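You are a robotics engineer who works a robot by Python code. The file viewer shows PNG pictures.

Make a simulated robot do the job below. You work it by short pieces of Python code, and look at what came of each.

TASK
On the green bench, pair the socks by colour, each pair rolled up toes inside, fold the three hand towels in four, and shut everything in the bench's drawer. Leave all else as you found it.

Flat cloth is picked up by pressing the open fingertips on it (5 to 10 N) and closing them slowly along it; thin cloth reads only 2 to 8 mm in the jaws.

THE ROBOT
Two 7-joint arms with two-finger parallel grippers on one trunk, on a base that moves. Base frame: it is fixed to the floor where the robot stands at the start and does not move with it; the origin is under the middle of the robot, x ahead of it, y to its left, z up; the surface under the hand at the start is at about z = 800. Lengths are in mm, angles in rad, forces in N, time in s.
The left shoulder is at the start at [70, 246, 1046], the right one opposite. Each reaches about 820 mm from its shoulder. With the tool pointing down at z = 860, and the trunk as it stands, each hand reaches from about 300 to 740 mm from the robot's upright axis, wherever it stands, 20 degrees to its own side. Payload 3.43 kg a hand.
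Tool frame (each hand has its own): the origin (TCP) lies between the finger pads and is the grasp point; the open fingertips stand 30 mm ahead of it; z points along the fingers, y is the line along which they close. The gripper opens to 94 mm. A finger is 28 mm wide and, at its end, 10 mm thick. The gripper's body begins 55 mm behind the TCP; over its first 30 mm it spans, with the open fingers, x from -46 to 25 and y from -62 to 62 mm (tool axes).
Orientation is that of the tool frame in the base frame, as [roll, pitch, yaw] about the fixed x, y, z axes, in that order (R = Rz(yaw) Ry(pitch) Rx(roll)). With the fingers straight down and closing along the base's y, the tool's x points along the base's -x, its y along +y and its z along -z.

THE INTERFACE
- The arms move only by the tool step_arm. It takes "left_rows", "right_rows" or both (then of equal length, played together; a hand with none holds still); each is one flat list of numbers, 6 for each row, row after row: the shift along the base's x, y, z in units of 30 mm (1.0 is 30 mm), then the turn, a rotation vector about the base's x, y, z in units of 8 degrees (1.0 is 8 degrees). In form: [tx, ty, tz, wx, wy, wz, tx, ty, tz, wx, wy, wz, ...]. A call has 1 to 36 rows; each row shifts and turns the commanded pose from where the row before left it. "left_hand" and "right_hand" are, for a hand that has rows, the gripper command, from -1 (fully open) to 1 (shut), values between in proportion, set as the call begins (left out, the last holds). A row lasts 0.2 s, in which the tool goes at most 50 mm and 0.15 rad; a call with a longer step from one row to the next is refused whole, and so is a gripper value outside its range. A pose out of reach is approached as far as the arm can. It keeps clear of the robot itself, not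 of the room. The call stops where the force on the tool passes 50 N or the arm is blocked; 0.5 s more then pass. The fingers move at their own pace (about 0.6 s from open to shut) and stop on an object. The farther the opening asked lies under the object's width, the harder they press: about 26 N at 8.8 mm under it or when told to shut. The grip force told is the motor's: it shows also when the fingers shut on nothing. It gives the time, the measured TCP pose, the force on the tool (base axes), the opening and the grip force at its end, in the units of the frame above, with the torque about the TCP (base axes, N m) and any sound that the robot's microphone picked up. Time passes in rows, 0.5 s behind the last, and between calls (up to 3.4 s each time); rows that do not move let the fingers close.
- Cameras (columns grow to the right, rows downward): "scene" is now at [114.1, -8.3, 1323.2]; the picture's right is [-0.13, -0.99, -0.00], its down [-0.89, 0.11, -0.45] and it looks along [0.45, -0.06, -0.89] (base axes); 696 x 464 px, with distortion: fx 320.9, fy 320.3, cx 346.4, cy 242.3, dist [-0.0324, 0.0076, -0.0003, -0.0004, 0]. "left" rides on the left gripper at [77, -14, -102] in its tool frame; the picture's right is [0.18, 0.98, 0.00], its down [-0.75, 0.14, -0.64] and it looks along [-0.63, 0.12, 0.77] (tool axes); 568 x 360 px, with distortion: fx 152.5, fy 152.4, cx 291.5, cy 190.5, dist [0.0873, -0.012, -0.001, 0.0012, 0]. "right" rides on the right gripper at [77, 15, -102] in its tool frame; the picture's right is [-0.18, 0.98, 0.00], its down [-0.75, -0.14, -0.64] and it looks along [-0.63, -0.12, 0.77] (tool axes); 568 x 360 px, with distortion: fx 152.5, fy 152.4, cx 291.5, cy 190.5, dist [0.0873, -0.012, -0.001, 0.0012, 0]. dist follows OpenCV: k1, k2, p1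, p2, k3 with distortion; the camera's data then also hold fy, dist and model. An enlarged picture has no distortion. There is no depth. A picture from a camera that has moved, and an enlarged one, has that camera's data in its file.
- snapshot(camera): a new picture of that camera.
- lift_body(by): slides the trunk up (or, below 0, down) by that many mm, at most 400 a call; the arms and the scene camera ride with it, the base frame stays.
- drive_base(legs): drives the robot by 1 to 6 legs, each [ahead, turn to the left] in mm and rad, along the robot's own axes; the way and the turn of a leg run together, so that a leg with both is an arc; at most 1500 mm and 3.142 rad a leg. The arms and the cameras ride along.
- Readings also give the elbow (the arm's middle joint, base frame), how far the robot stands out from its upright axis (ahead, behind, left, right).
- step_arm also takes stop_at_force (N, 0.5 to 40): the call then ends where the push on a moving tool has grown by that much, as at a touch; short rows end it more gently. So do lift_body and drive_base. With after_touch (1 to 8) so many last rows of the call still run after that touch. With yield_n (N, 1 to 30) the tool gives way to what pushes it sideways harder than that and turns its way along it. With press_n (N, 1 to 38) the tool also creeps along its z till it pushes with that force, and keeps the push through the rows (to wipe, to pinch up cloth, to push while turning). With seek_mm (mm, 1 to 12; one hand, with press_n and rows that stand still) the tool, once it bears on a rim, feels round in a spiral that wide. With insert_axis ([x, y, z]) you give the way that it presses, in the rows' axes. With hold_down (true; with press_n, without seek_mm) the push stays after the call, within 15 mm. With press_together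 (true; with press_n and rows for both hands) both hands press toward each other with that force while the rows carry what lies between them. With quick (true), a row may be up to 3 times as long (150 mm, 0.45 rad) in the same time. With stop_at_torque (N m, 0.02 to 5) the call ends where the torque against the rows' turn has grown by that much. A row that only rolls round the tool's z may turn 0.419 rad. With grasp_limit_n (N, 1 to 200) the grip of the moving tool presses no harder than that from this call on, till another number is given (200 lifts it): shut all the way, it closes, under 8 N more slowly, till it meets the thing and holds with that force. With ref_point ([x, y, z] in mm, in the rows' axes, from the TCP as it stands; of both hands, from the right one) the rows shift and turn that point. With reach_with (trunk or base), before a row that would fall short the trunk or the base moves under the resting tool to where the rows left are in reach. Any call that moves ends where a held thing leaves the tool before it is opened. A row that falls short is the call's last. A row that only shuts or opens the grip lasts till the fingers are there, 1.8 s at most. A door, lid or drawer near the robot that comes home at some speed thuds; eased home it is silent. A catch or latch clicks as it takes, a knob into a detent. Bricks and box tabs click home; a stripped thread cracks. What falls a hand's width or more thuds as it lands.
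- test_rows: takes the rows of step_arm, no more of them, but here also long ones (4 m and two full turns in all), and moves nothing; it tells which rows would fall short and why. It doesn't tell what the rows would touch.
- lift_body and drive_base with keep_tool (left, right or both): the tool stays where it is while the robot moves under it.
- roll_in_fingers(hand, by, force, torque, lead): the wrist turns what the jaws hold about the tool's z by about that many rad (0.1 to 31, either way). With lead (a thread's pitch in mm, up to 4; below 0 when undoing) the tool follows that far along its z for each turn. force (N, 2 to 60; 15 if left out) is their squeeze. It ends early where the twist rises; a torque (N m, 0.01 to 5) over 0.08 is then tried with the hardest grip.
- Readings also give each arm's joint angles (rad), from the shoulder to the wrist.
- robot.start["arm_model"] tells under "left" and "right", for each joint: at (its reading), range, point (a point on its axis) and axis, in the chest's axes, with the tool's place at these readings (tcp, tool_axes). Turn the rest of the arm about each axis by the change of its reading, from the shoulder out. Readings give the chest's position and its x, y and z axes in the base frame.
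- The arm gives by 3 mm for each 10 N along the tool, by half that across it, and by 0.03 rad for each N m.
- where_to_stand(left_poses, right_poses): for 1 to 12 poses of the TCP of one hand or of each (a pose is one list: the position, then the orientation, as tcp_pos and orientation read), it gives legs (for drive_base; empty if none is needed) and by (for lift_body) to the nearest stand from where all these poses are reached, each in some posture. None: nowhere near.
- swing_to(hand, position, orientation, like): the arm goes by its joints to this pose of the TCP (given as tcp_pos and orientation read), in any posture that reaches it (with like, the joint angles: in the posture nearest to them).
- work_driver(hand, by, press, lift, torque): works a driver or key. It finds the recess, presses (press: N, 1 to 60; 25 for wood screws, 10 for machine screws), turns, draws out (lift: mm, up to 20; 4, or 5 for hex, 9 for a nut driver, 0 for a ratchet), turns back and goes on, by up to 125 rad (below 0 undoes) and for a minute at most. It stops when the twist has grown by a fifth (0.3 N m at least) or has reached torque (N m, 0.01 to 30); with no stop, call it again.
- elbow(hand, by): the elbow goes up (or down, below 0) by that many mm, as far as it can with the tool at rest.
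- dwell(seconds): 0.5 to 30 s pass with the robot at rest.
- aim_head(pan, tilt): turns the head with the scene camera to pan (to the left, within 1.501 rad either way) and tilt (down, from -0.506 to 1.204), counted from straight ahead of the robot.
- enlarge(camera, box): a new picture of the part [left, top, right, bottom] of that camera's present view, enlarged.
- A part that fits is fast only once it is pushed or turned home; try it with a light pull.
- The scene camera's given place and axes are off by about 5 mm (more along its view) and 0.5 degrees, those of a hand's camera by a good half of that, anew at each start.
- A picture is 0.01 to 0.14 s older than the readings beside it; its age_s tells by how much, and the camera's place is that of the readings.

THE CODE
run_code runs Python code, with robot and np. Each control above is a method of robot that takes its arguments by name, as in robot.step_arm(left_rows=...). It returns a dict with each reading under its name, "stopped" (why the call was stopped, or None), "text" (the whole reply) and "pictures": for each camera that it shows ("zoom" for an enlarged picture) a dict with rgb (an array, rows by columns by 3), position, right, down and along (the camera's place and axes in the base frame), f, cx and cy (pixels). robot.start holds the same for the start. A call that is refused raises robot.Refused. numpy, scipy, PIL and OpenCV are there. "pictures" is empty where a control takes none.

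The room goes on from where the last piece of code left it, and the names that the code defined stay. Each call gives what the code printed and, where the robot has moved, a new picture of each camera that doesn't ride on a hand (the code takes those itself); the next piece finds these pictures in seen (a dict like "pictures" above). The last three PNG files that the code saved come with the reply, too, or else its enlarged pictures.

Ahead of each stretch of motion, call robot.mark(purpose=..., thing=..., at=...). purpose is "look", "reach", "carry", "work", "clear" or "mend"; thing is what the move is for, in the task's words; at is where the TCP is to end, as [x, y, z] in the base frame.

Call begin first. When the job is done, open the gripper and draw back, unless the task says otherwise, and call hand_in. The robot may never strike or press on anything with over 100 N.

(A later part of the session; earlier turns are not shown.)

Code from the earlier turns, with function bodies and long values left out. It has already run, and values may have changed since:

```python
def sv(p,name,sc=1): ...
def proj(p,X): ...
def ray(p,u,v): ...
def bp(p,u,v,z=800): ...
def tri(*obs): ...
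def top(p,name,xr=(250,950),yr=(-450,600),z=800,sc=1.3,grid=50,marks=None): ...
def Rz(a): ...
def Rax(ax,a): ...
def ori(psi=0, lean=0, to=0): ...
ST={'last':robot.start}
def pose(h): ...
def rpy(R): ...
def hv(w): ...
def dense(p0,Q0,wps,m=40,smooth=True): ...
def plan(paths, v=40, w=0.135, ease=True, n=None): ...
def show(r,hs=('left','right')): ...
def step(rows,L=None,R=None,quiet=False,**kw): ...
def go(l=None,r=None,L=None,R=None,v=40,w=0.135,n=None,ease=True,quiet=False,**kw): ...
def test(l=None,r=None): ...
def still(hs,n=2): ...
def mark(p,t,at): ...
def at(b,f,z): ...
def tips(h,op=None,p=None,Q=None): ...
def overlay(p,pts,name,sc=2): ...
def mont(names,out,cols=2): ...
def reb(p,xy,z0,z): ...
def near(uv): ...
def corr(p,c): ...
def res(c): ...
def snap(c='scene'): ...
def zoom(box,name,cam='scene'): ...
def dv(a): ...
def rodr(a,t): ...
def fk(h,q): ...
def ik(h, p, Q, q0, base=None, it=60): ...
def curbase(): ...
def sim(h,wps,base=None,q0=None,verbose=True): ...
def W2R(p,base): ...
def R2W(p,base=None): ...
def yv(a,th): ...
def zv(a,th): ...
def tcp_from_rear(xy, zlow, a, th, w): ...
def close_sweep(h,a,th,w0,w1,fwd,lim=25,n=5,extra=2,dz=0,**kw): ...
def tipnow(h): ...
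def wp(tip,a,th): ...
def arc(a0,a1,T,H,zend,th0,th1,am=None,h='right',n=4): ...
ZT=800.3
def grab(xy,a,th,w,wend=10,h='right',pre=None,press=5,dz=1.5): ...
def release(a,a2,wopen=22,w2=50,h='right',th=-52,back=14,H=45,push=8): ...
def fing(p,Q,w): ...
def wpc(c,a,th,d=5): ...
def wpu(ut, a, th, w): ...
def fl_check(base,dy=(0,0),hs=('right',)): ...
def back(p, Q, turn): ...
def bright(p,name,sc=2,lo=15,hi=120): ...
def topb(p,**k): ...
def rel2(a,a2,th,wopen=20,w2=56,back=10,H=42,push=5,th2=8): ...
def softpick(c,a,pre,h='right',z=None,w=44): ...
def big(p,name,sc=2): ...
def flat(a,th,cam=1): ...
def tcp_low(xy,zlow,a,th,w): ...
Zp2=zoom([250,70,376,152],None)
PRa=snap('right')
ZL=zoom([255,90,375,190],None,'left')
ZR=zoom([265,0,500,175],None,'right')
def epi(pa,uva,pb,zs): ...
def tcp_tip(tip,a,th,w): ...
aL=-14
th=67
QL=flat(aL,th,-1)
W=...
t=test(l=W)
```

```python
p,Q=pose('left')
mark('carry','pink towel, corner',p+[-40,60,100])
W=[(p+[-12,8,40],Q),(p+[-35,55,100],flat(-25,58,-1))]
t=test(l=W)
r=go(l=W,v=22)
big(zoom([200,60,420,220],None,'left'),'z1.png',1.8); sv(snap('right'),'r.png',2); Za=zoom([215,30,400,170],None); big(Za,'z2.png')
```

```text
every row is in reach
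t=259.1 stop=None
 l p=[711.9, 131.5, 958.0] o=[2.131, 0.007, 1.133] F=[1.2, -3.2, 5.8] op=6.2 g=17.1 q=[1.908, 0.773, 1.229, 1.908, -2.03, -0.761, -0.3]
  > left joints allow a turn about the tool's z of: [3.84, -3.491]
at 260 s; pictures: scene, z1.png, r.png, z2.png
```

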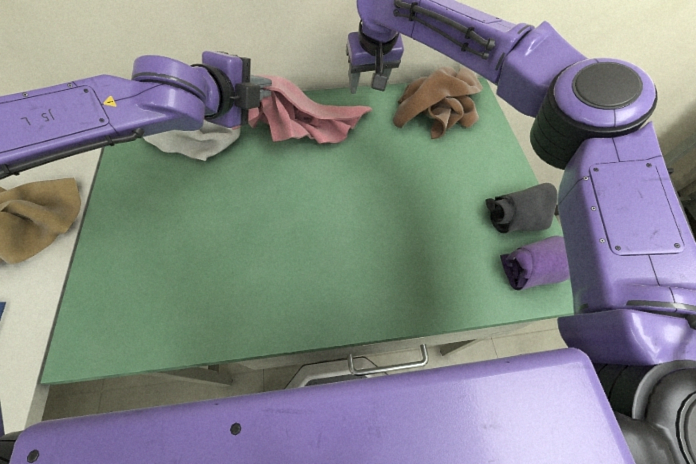

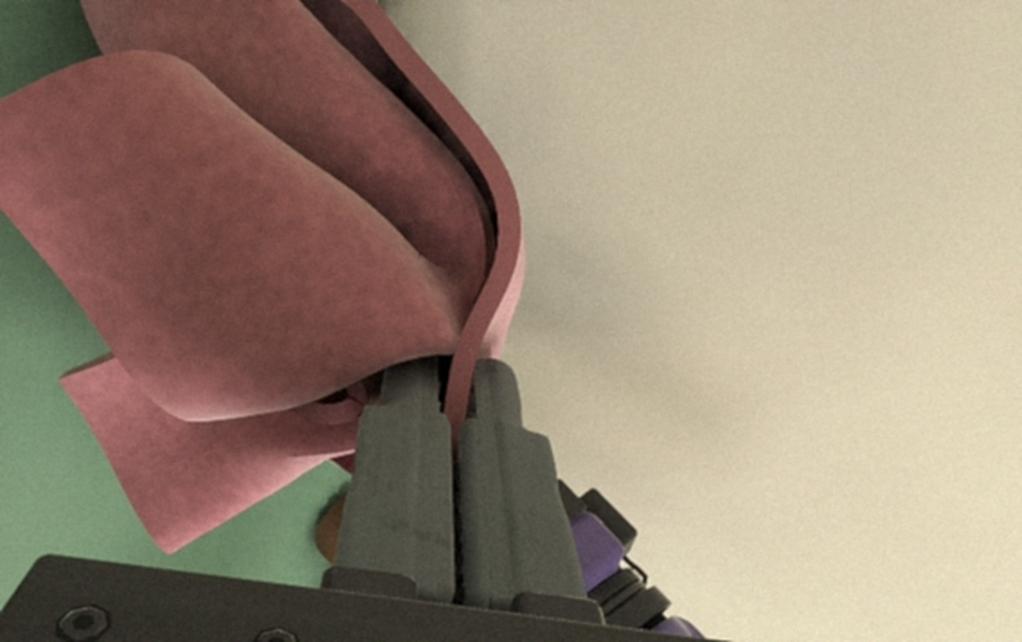

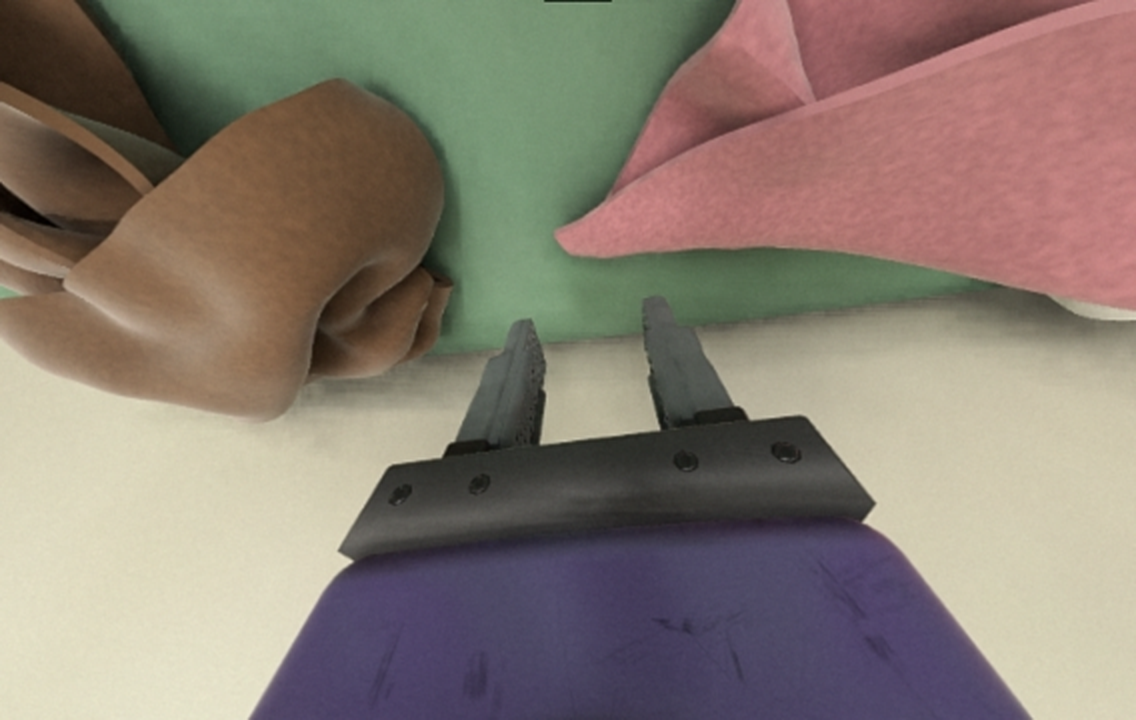

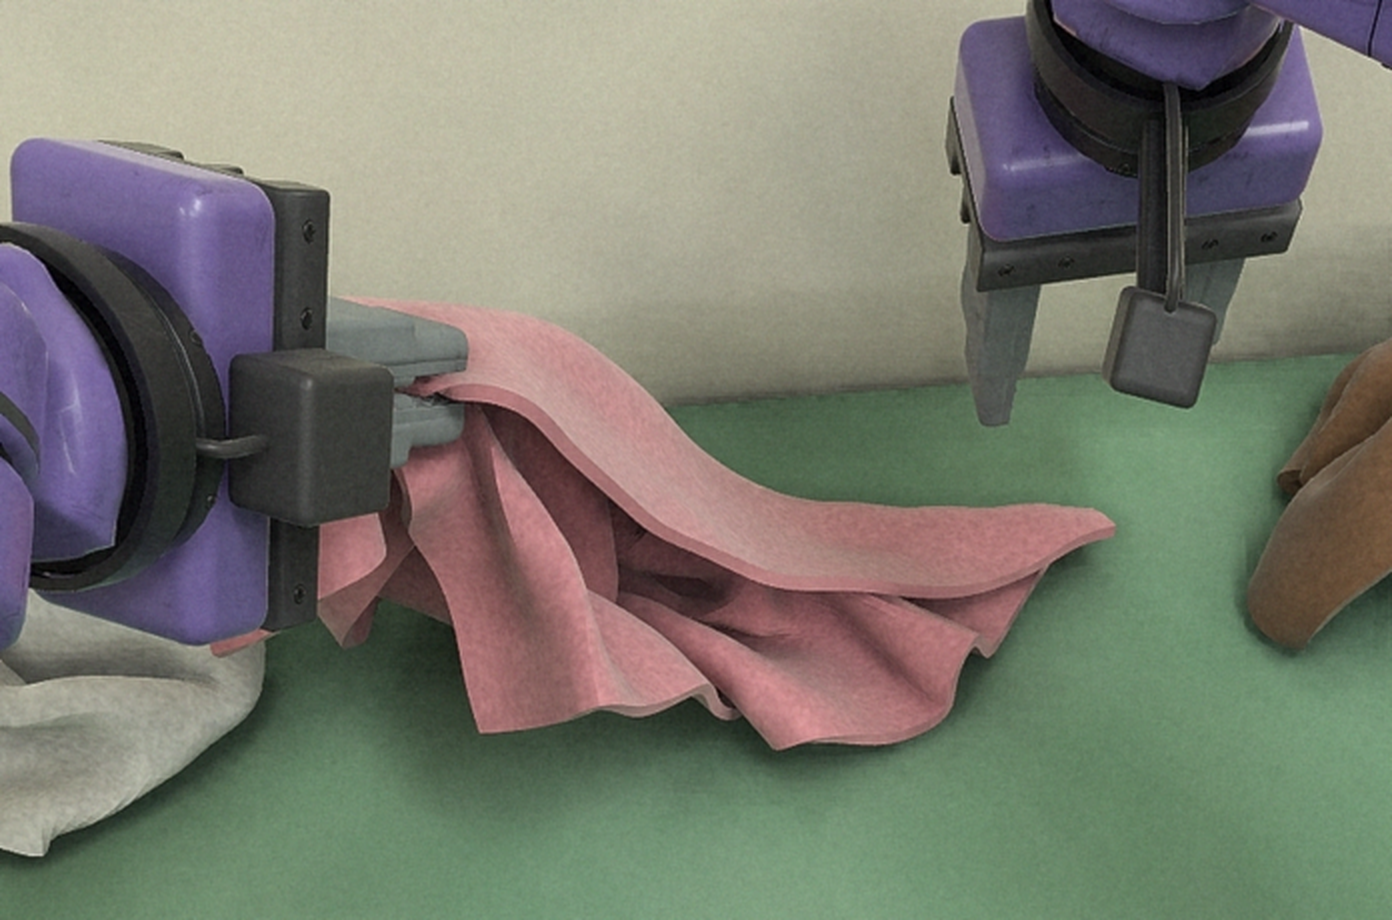

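```python
QL=flat(-35,58,-1)
W=[([640,150,950],flat(-30,58,-1)),([530,175,885],QL),([505,182,862],QL)]
WR=[([800,-110,910],ori(15,16,8)),([740,-130,915],ori(25,10,8)),([700,-130,910],ori(30,6,8))]
t=test(l=W,r=WR)
if 'every row' in t['text']:
    mark('carry','pink towel',W[-1][0])
    r=go(l=W,r=WR,v=28)
big(zoom([200,60,420,220],None,'left'),'z1.png',1.8); sv(snap('right'),'r.png',2); Za=zoom([190,90,440,280],None); big(Za,'z2.png')
```

```text
left hand would fall short: row 2, 3 (row 2: joint 4 at its end (1 is at the shoulder); short by 14.0 mm and 0.0 rad; the last pose is in reach with the trunk moved by 100.0 mm; with reach_with the robot looks for a place from which the rows are in reach)
at 260 s; pictures: scene, z1.png, r.png, z2.png
```

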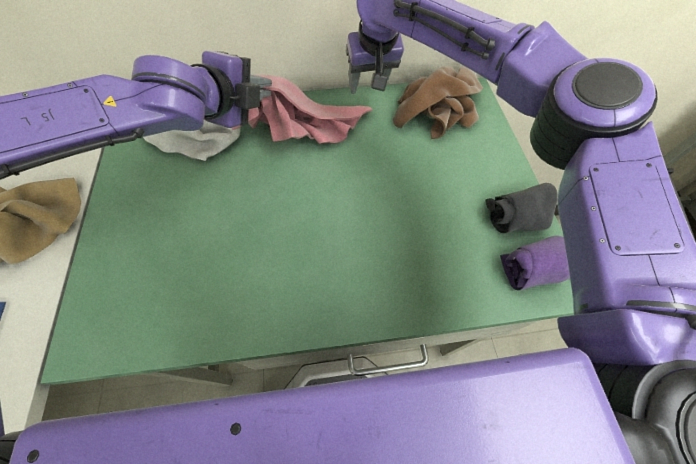

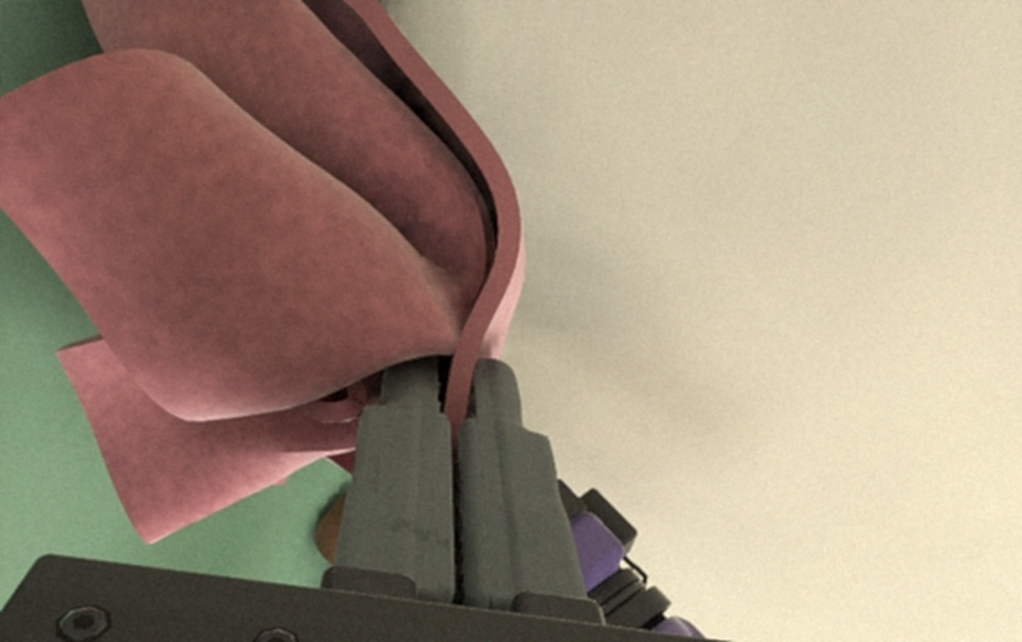

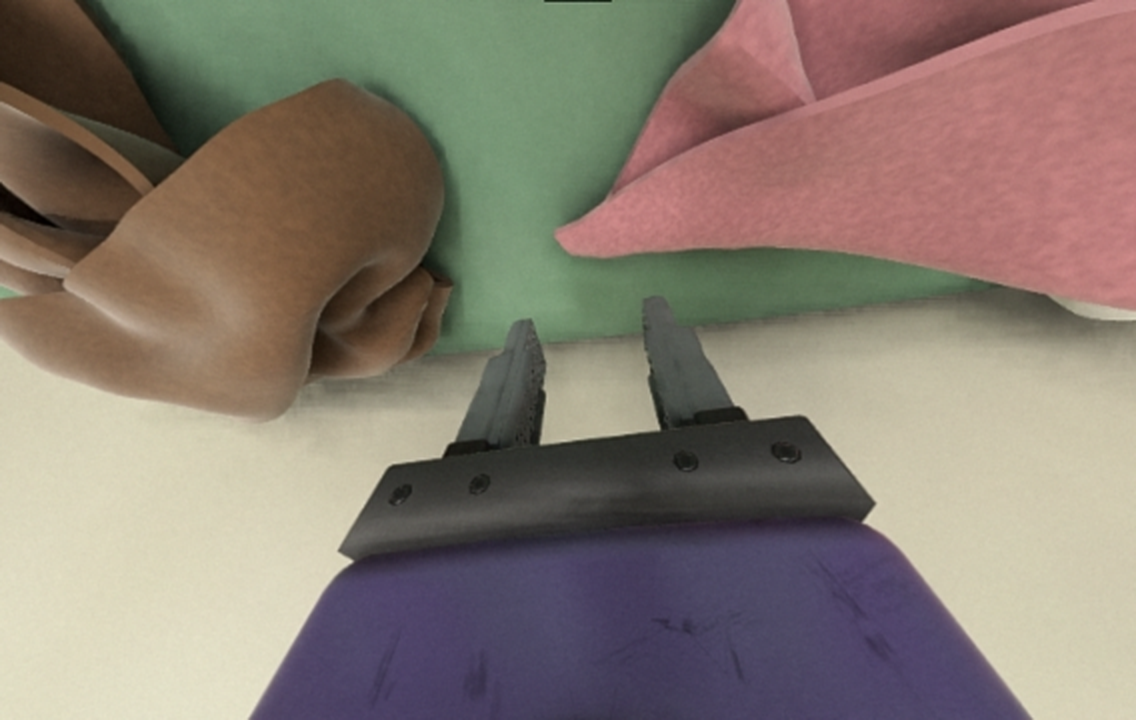

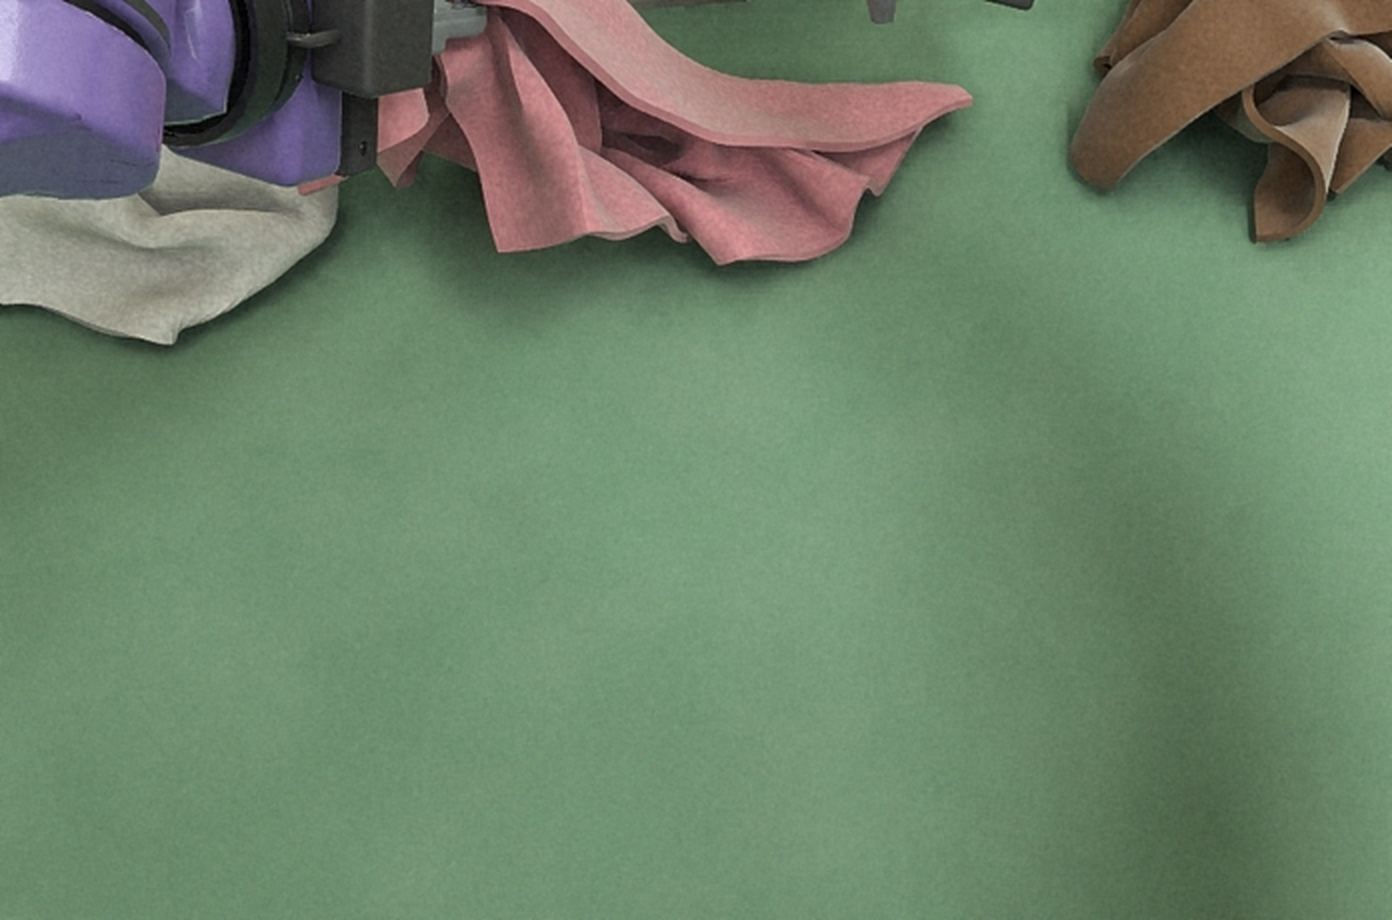

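```python
QL=flat(-38,60,-1)
W=[([660,150,950],flat(-30,58,-1)),([595,170,895],QL),([570,178,866],QL)]
WR=[([810,-105,910],ori(15,16,8)),([780,-115,915],ori(25,10,8)),([750,-115,910],ori(30,6,8))]
t=test(l=W,r=WR)
if 'every row' in t['text']:
    mark('carry','pink towel',W[-1][0])
    r=go(l=W,r=WR,v=28)
big(zoom([200,60,420,220],None,'left'),'z1.png',1.8); sv(snap('right'),'r.png',2); Za=zoom([190,70,410,240],None); big(Za,'z2.png')
```

```text
every row is in reach
t=262.4 stop=None
 l p=[569.8, 177.7, 866.7] o=[2.091, -0.004, 0.909] F=[2.2, -3.6, 6.4] op=5.9 g=16.2 q=[1.698, 1.274, 1.131, 2.377, -2.506, -0.529, -0.428]
 r p=[750.3, -115.8, 910.1] o=[-3.101, 0.101, -2.618] F=[-0.1, -1.5, -0.6] op=50.4 g=0.0 q=[1.82, 0.506, 1.316, 1.203, -0.852, -1.728, 0.742]
  > left joints allow a turn about the tool's z of: [2.967, -3.665] | right joints allow a turn about the tool's z of: [3.142, -4.014]
at 262 s; pictures: scene, z1.png, r.png, z2.png
```

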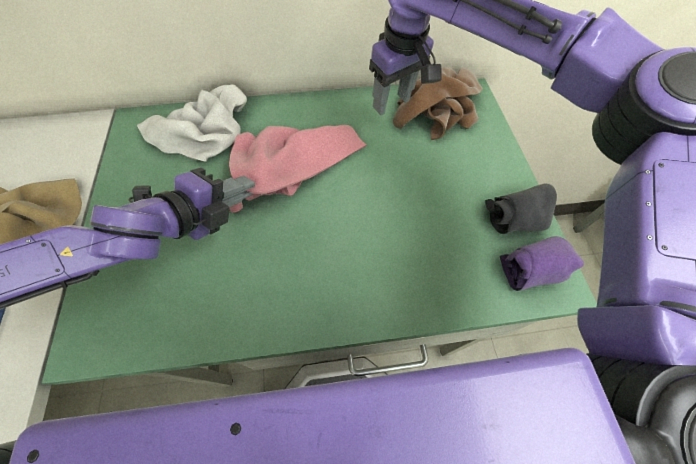

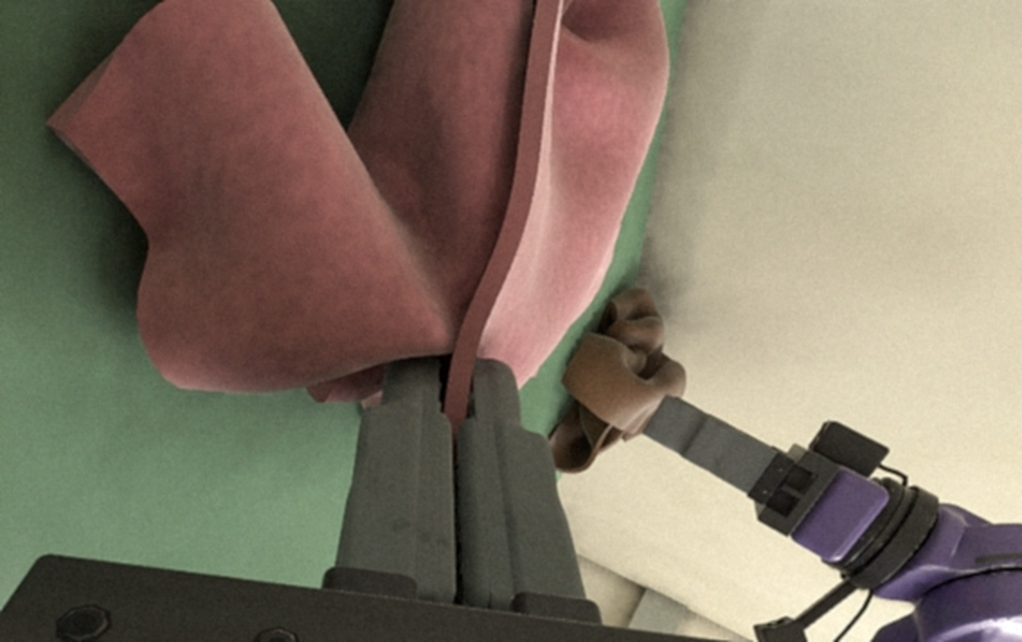

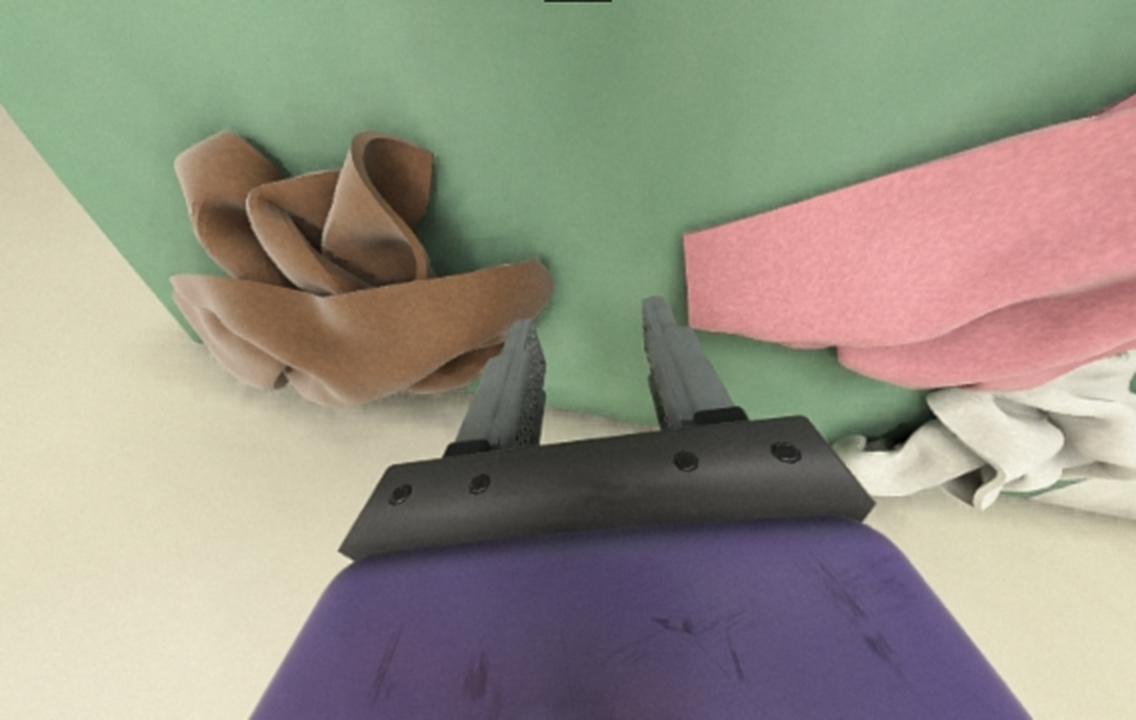

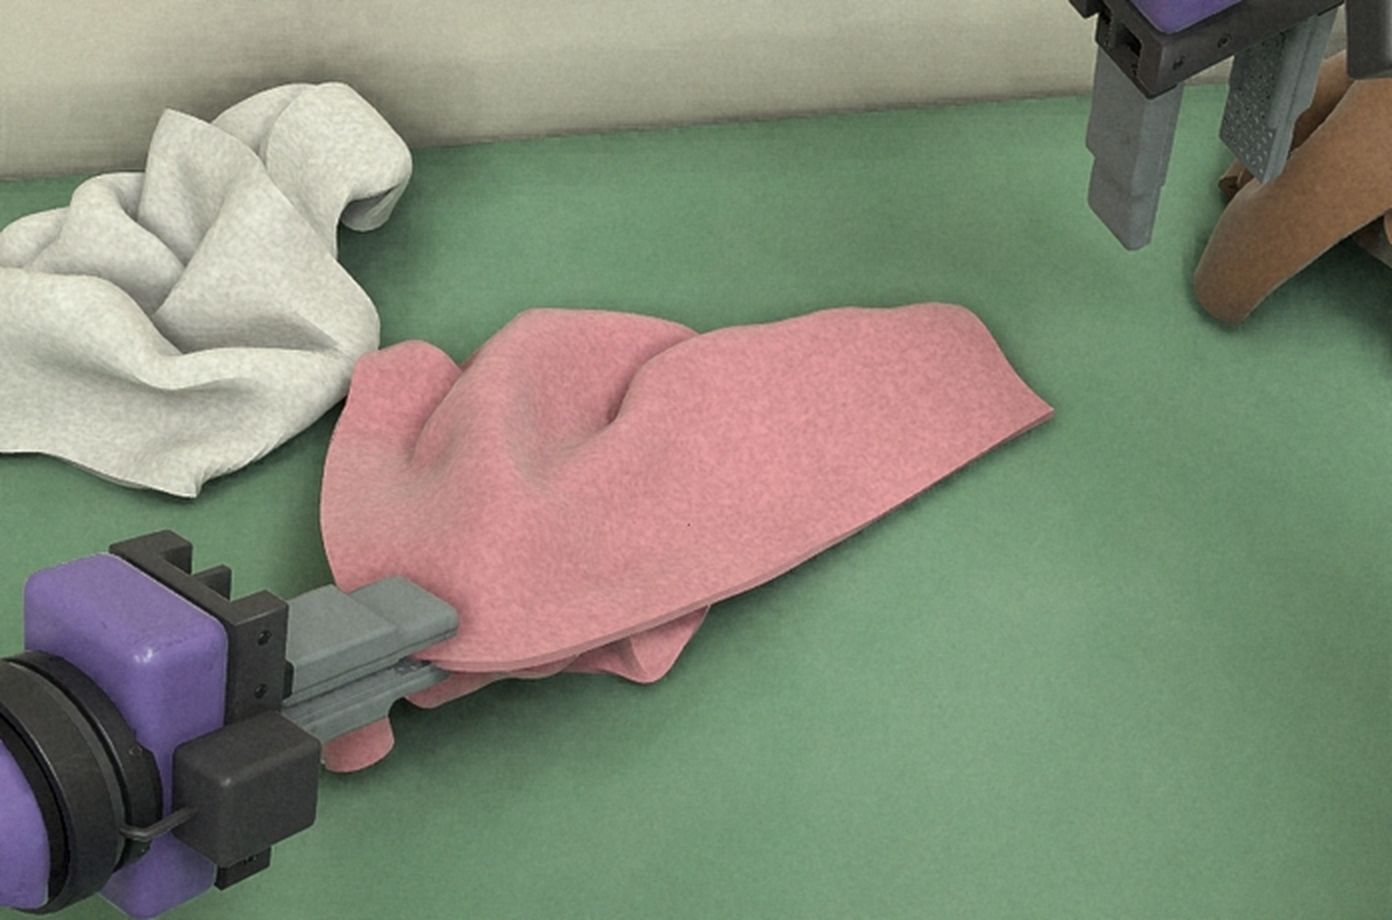

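```python
PRa=snap('right')
print(tri((Za,1053/2,411/2),(PRa,342,118)), bp(Za,1053/2,411/2,805), bp(Za,880/2,512/2,808), bp(Za,975/2,315/2,808))
C2=bp(Za,1053/2,411/2,805); h1=bp(Za,880/2,512/2,808)-C2; h2=bp(Za,975/2,315/2,808)-C2
d=h1/np.linalg.norm(h1)+h2/np.linalg.norm(h2); aR=np.rad2deg(np.arctan2(d[1],d[0])); print(aR, np.linalg.norm(C2-pose('left')[0]))
top(Za,'t.png',xr=(520,860),yr=(-160,260),z=806,sc=3,grid=20)
for cam in (1,-1):
    g=tcp_from_rear((C2-8*dv(aR))[:2],ZT+2,aR,5,52); print(cam,g); test(r=[(g+[0,0,40],flat(aR,5,cam)),(g,flat(aR,5,cam))])
```

```text
(array([719.02273036, -65.24161457, 803.86961556]), [1.7363405518565977, 1.7363405518565962]) [716.21925902 -66.15469981 805.        ] [665.8158272    5.31617266 808.        ] [767.47278024 -38.75319894 808.        ]
76.68546979324134 291.0508615898408
1 [719.73966153 -51.27920044 835.32344768]
every row is in reach
-1 [719.73966153 -51.27920044 835.32344768]
every row is in reach
at 262 s; pictures: scene, t.png
```

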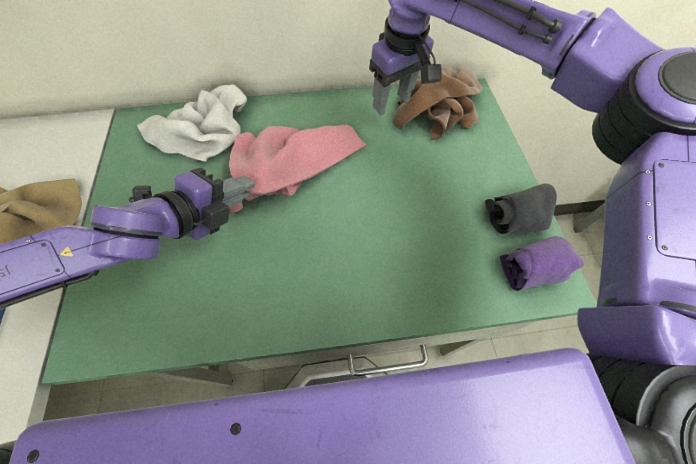

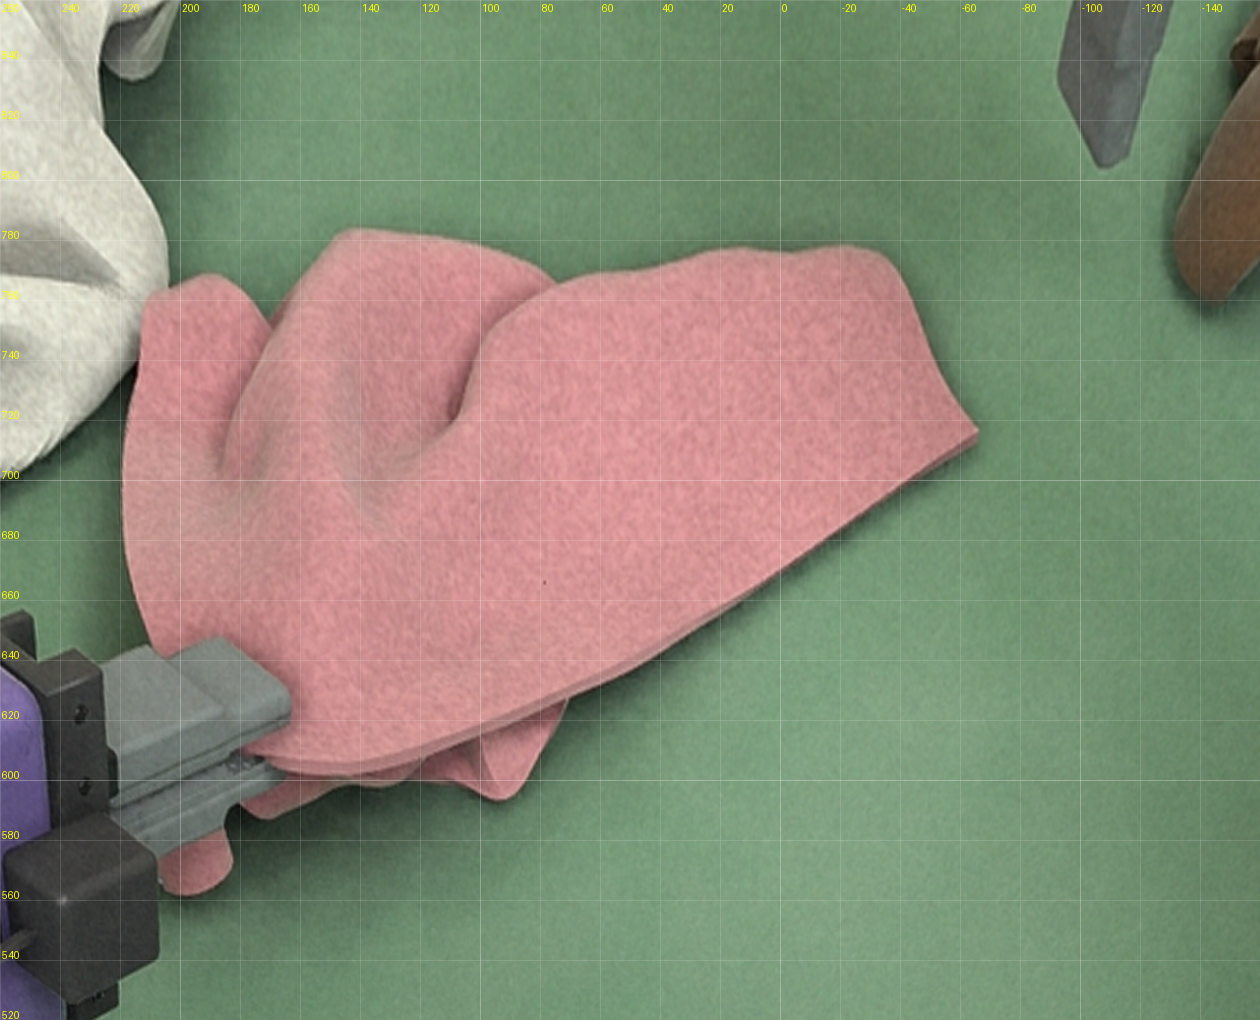

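```python
def corner_pinch(h,C,a,cam,depth=44,th=5,pre=None,press=6,wend=6,v=32):
    w=depth+8; g=tcp_from_rear((np.array([C[0],C[1],0])-8*dv(a))[:2],ZT+2.0,a,th,w); Q=flat(a,th,cam)
    go(**{h[0]:(pre or [])+[(g+[0,0,30],Q),(g,Q)],h[0].upper():w},v=v,w=0.145,quiet=True)
    r=step(still((h,),3),press_n=press,quiet=True)
    p,Q=pose(h); print('low',(p+30*Q[:,2]-yv(a,th)*(w/2+10))[2].round(1),r[h+'_ft_force'],r[h+'_torque'])
    return close_sweep(h,a,th,w,wend,(w-wend)/2*0.7,n=3,extra=3,dz=0.5)
mark('reach','pink towel, corner',[722,-45,833])
r=corner_pinch('right',(718,-65.5),77,1,pre=[([735,-80,895],ori(110,3,77))])
big(zoom([200,60,400,210],None,'right'),'z1.png',1.8); Za=zoom([190,70,410,240],None); big(Za,'z2.png')
```

```text
low 803.4 [-0.3, -6.5, 3.9] [1.33, -0.11, -0.04]
t=269.1 stop=None
 r p=[723.8, -34.7, 836.3] o=[-3.046, -0.005, -0.23] F=[-1.5, -8.2, 6.4] op=3.7 g=25.9 q=[1.442, 0.375, 1.716, 1.166, -1.091, -1.848, -1.484]
  > right joints allow a turn about the tool's z of: [5.411, -1.571]
at 269 s; pictures: scene, z1.png, z2.png
```

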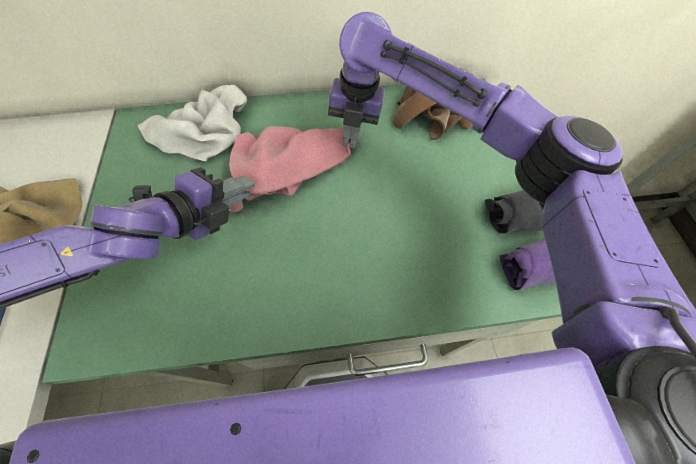

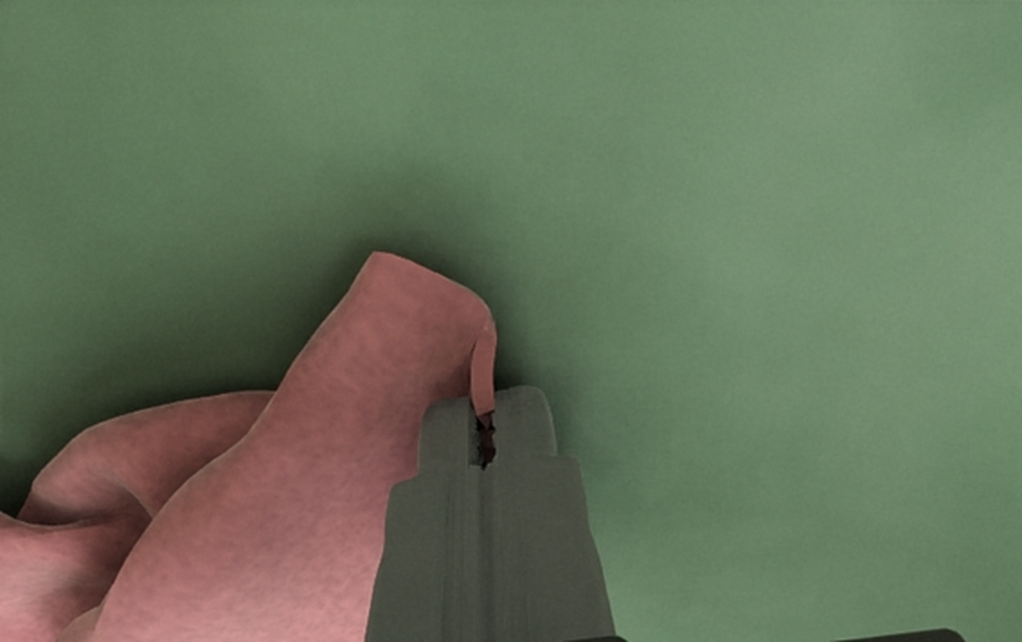

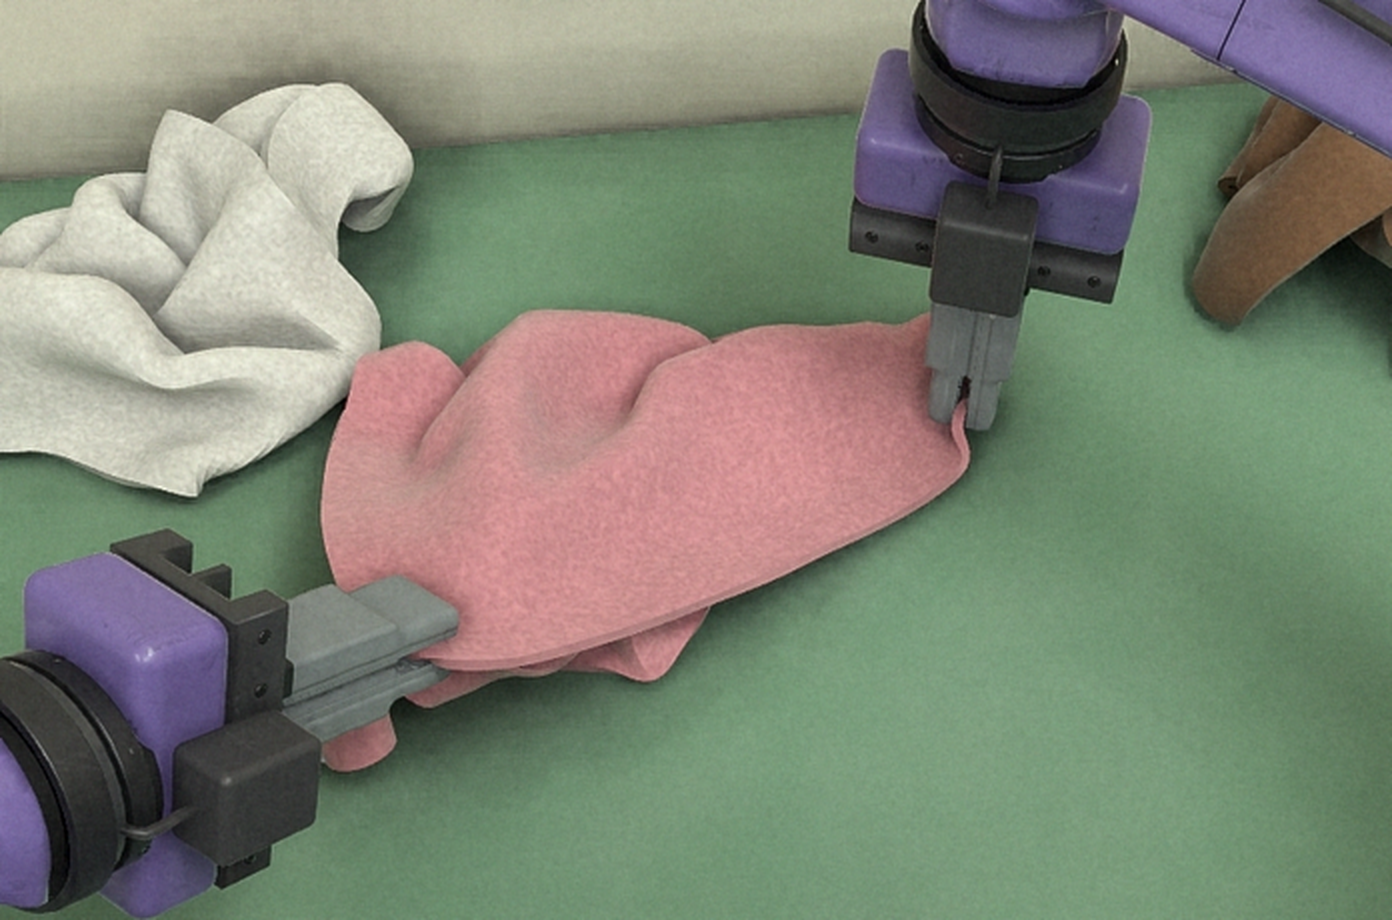

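```python
p,Q=pose('left')
mark('mend','pink towel, caught fold',p)
r=go(l=[(p+[0,0,-9],flat(-38,64,-1))],v=8,quiet=True)
p,Q=pose('left')
r=go(l=[(p-9*dv(-38),Q)],L=22,n=3)
big(zoom([200,60,420,220],None,'left'),'z1.png',1.8); Za=zoom([200,150,300,225],None); big(Za,'z2.png',1.6)
```

```text
t=271.7 stop=None
 l p=[562.1, 183.6, 857.8] o=[2.026, 0.005, 0.909] F=[1.9, -3.7, 6.2] op=21.9 g=0.1 q=[1.574, 1.325, 1.18, 2.386, -2.744, -0.459, -0.314]
  > left joints allow a turn about the tool's z of: [2.793, -3.84]
at 272 s; pictures: scene, z1.png, z2.png
```

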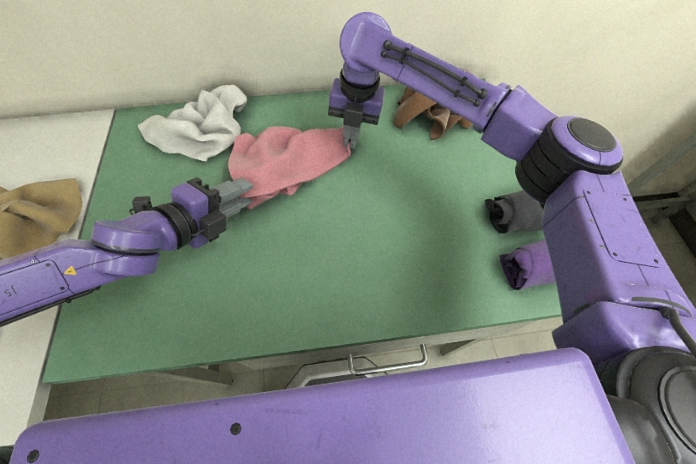

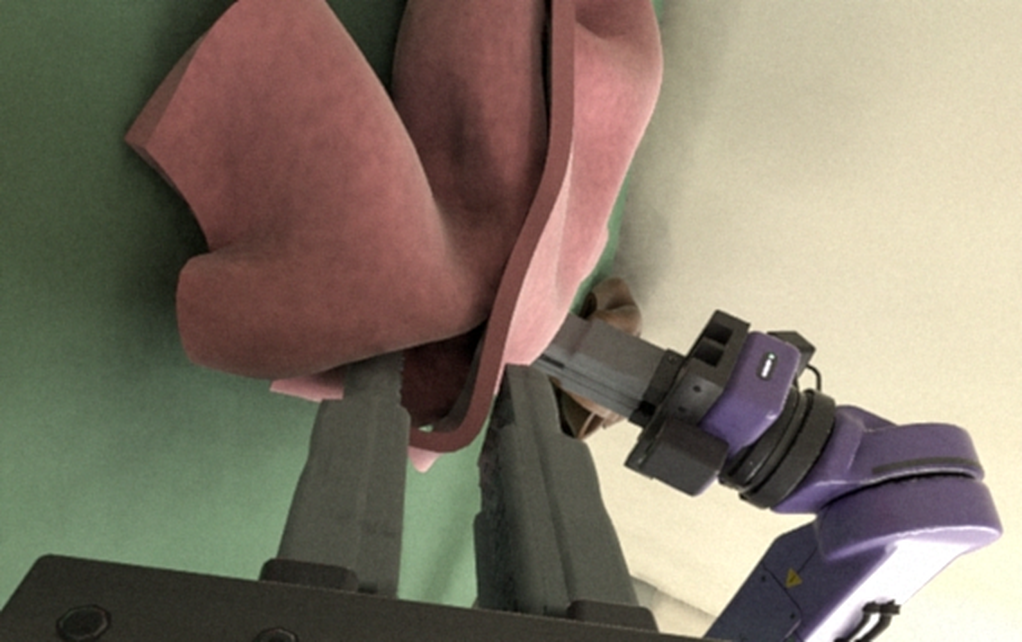

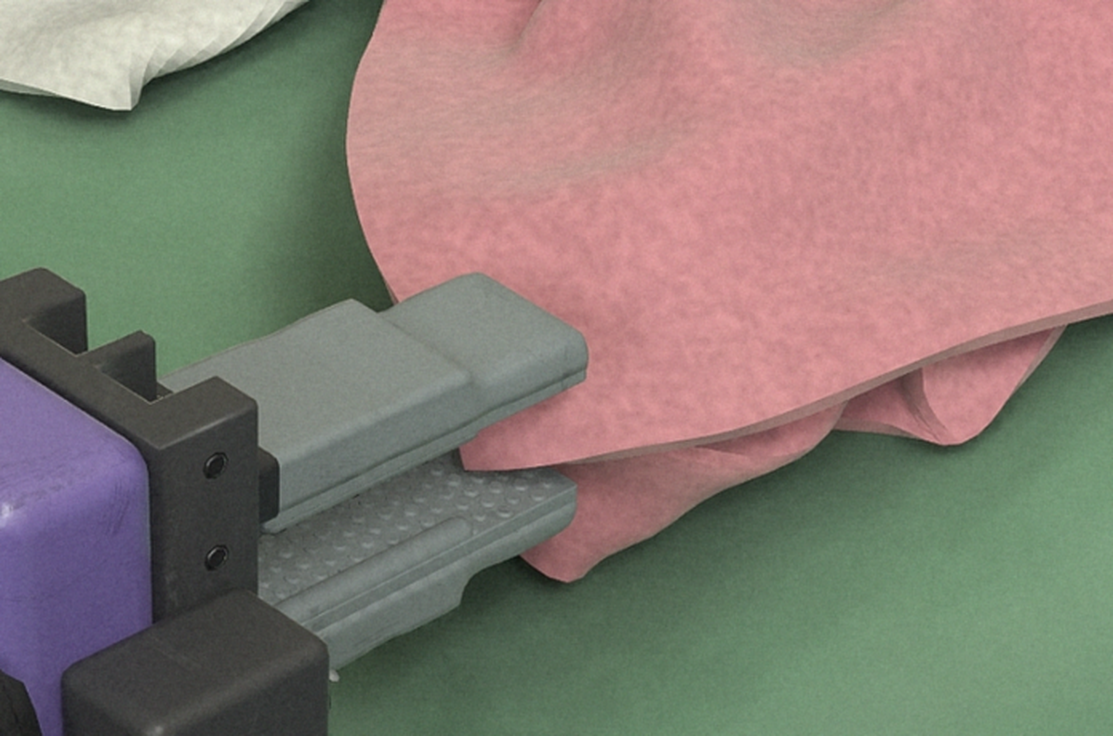

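```python
p,Q=pose('left')
rw=np.zeros((4,6)); rw[0,:3]=(-4*yv(-38,64)-1*dv(-38))/30
r=step({'left':rw},L=0)
big(zoom([200,60,420,220],None,'left'),'z1.png',1.8)
```

```text
t=272.5 stop=None
 l p=[560.2, 185.4, 853.9] o=[2.025, 0.003, 0.909] F=[1.7, -3.9, 6.5] op=3.3 g=26.1 q=[1.557, 1.333, 1.18, 2.388, -2.775, -0.452, -0.304]
  > left joints allow a turn about the tool's z of: [2.793, -3.84]
at 273 s; pictures: scene, z1.png
```

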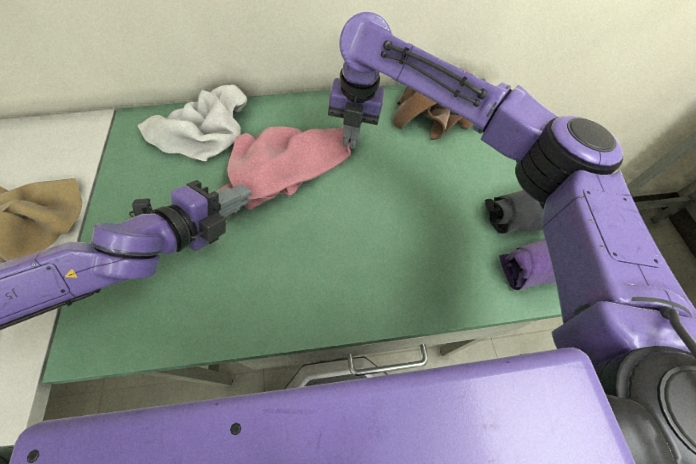

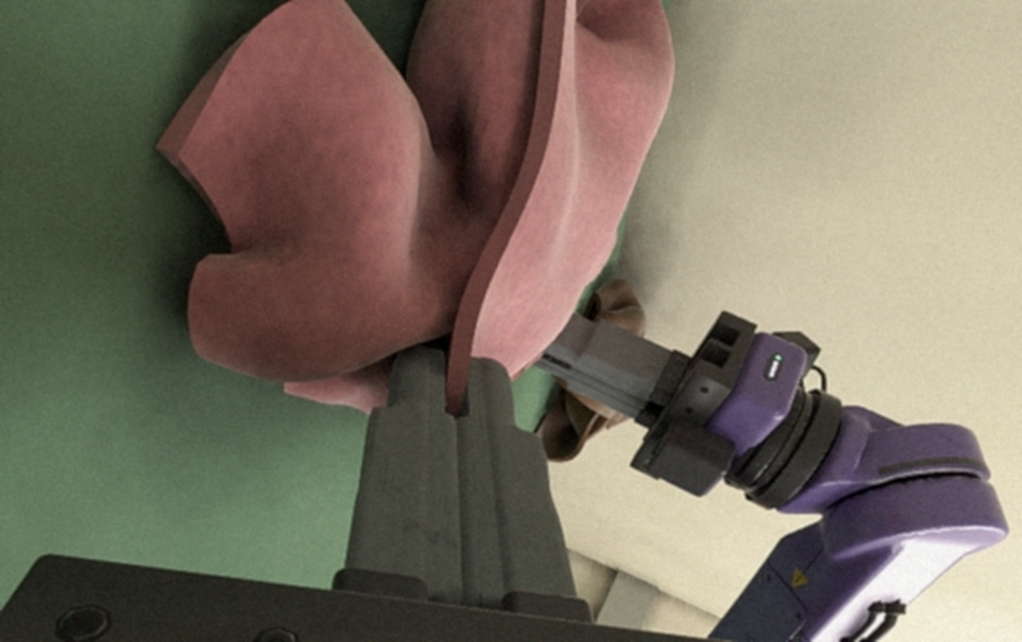

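```python
BH=3.7; U=dv(BH); V=dv(BH+90); O=np.array([0,13,0.])   # bench axes
def B(u,v,z): return O+u*U+v*V+np.array([0,0,z])
def toB(p): d=np.array(p,float)-O; return np.array([d@U,d@V,p[2]])
def hold(u,v,z,half,th=58,az=38):
    aL=BH-az; aR=BH+az
    return (B(u,v+half,z)-30*zv(aL,th),flat(aL,th,-1)),(B(u,v-half,z)-30*zv(aR,th),flat(aR,th,1))
tl=tipnow('left');tr=tipnow('right'); print(toB(tl),toB(tr),np.linalg.norm(tl-tr))
l2,r2=hold(640,0,1010,121); l3,r3=hold(610,0,1125,123)
wl=[(tl+[12,-5,70]-30*zv(-38,62),flat(-38,62,-1)),l2,l3]
wr=[(tr+[-12,-12,90]-30*zv(68,22),flat(68,22,1)),r2,r3]
t=test(l=wl,r=wr)
if 'every row' in t['text']:
    mark('carry','pink towel',B(500,0,1340))
    r=go(l=wl,r=wr,v=32)
    r=robot.lift_body(by=210); ST['last']=r; show(r)
    r=robot.drive_base(legs=[[-108,0]]); ST['last']=r; show(r); print(curbase())
sv(snap('left'),'l.png',1.5); sv(snap('right'),'r.png',1.5); sv(snap(),'s.png',2)
```

```text
[590.28518778 117.95541709 840.73765327] [720.10488597 -91.5487291  806.44312475] 248.83981995475668
every row is in reach
t=276.6 stop=None
 l p=[579.9, 189.5, 1140.9] o=[2.133, 0.0, 0.97] F=[1.9, -3.7, 5.7] op=3.2 g=25.9 q=[2.367, 1.169, 1.358, 2.169, -1.147, -1.044, -0.817]
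 r p=[598.7, -86.5, 1136.2] o=[-2.141, 0.0, -0.836] F=[-1.7, -6.3, -4.6] op=3.5 g=26.1 q=[1.606, 1.098, 2.168, 2.169, -1.236, -1.386, -0.695]
  > left joints allow a turn about the tool's z of: [2.269, -4.014] | right joints allow a turn about the tool's z of: [3.665, -2.269]
t=280.2 stop=None
 l p=[580.4, 189.2, 1350.2] o=[2.133, 0.002, 0.97] F=[1.3, -4.4, 5.3] op=3.2 g=26.5 q=[2.344, 1.169, 1.386, 2.168, -1.147, -1.054, -0.812]
 r p=[599.2, -86.8, 1345.3] o=[-2.143, 0.0, -0.836] F=[-1.3, -6.5, -4.5] op=3.5 g=26.2 q=[1.609, 1.1, 2.168, 2.168, -1.232, -1.388, -0.696]
t=282.4 stop=None
 l p=[475.5, 180.9, 1349.9] o=[2.135, 0.002, 0.97] F=[1.3, -4.3, 5.4] op=3.2 g=26.2 q=[2.344, 1.168, 1.386, 2.166, -1.145, -1.056, -0.812]
 r p=[494.0, -95.3, 1344.8] o=[-2.143, 0.0, -0.836] F=[-1.6, -6.4, -4.8] op=3.5 g=25.6 q=[1.609, 1.098, 2.168, 2.166, -1.232, -1.388, -0.696]
(2.6, 11.8, np.float64(3.7815214478634336), 1255.7)
at 284 s; pictures: scene, l.png, r.png, s.png
```

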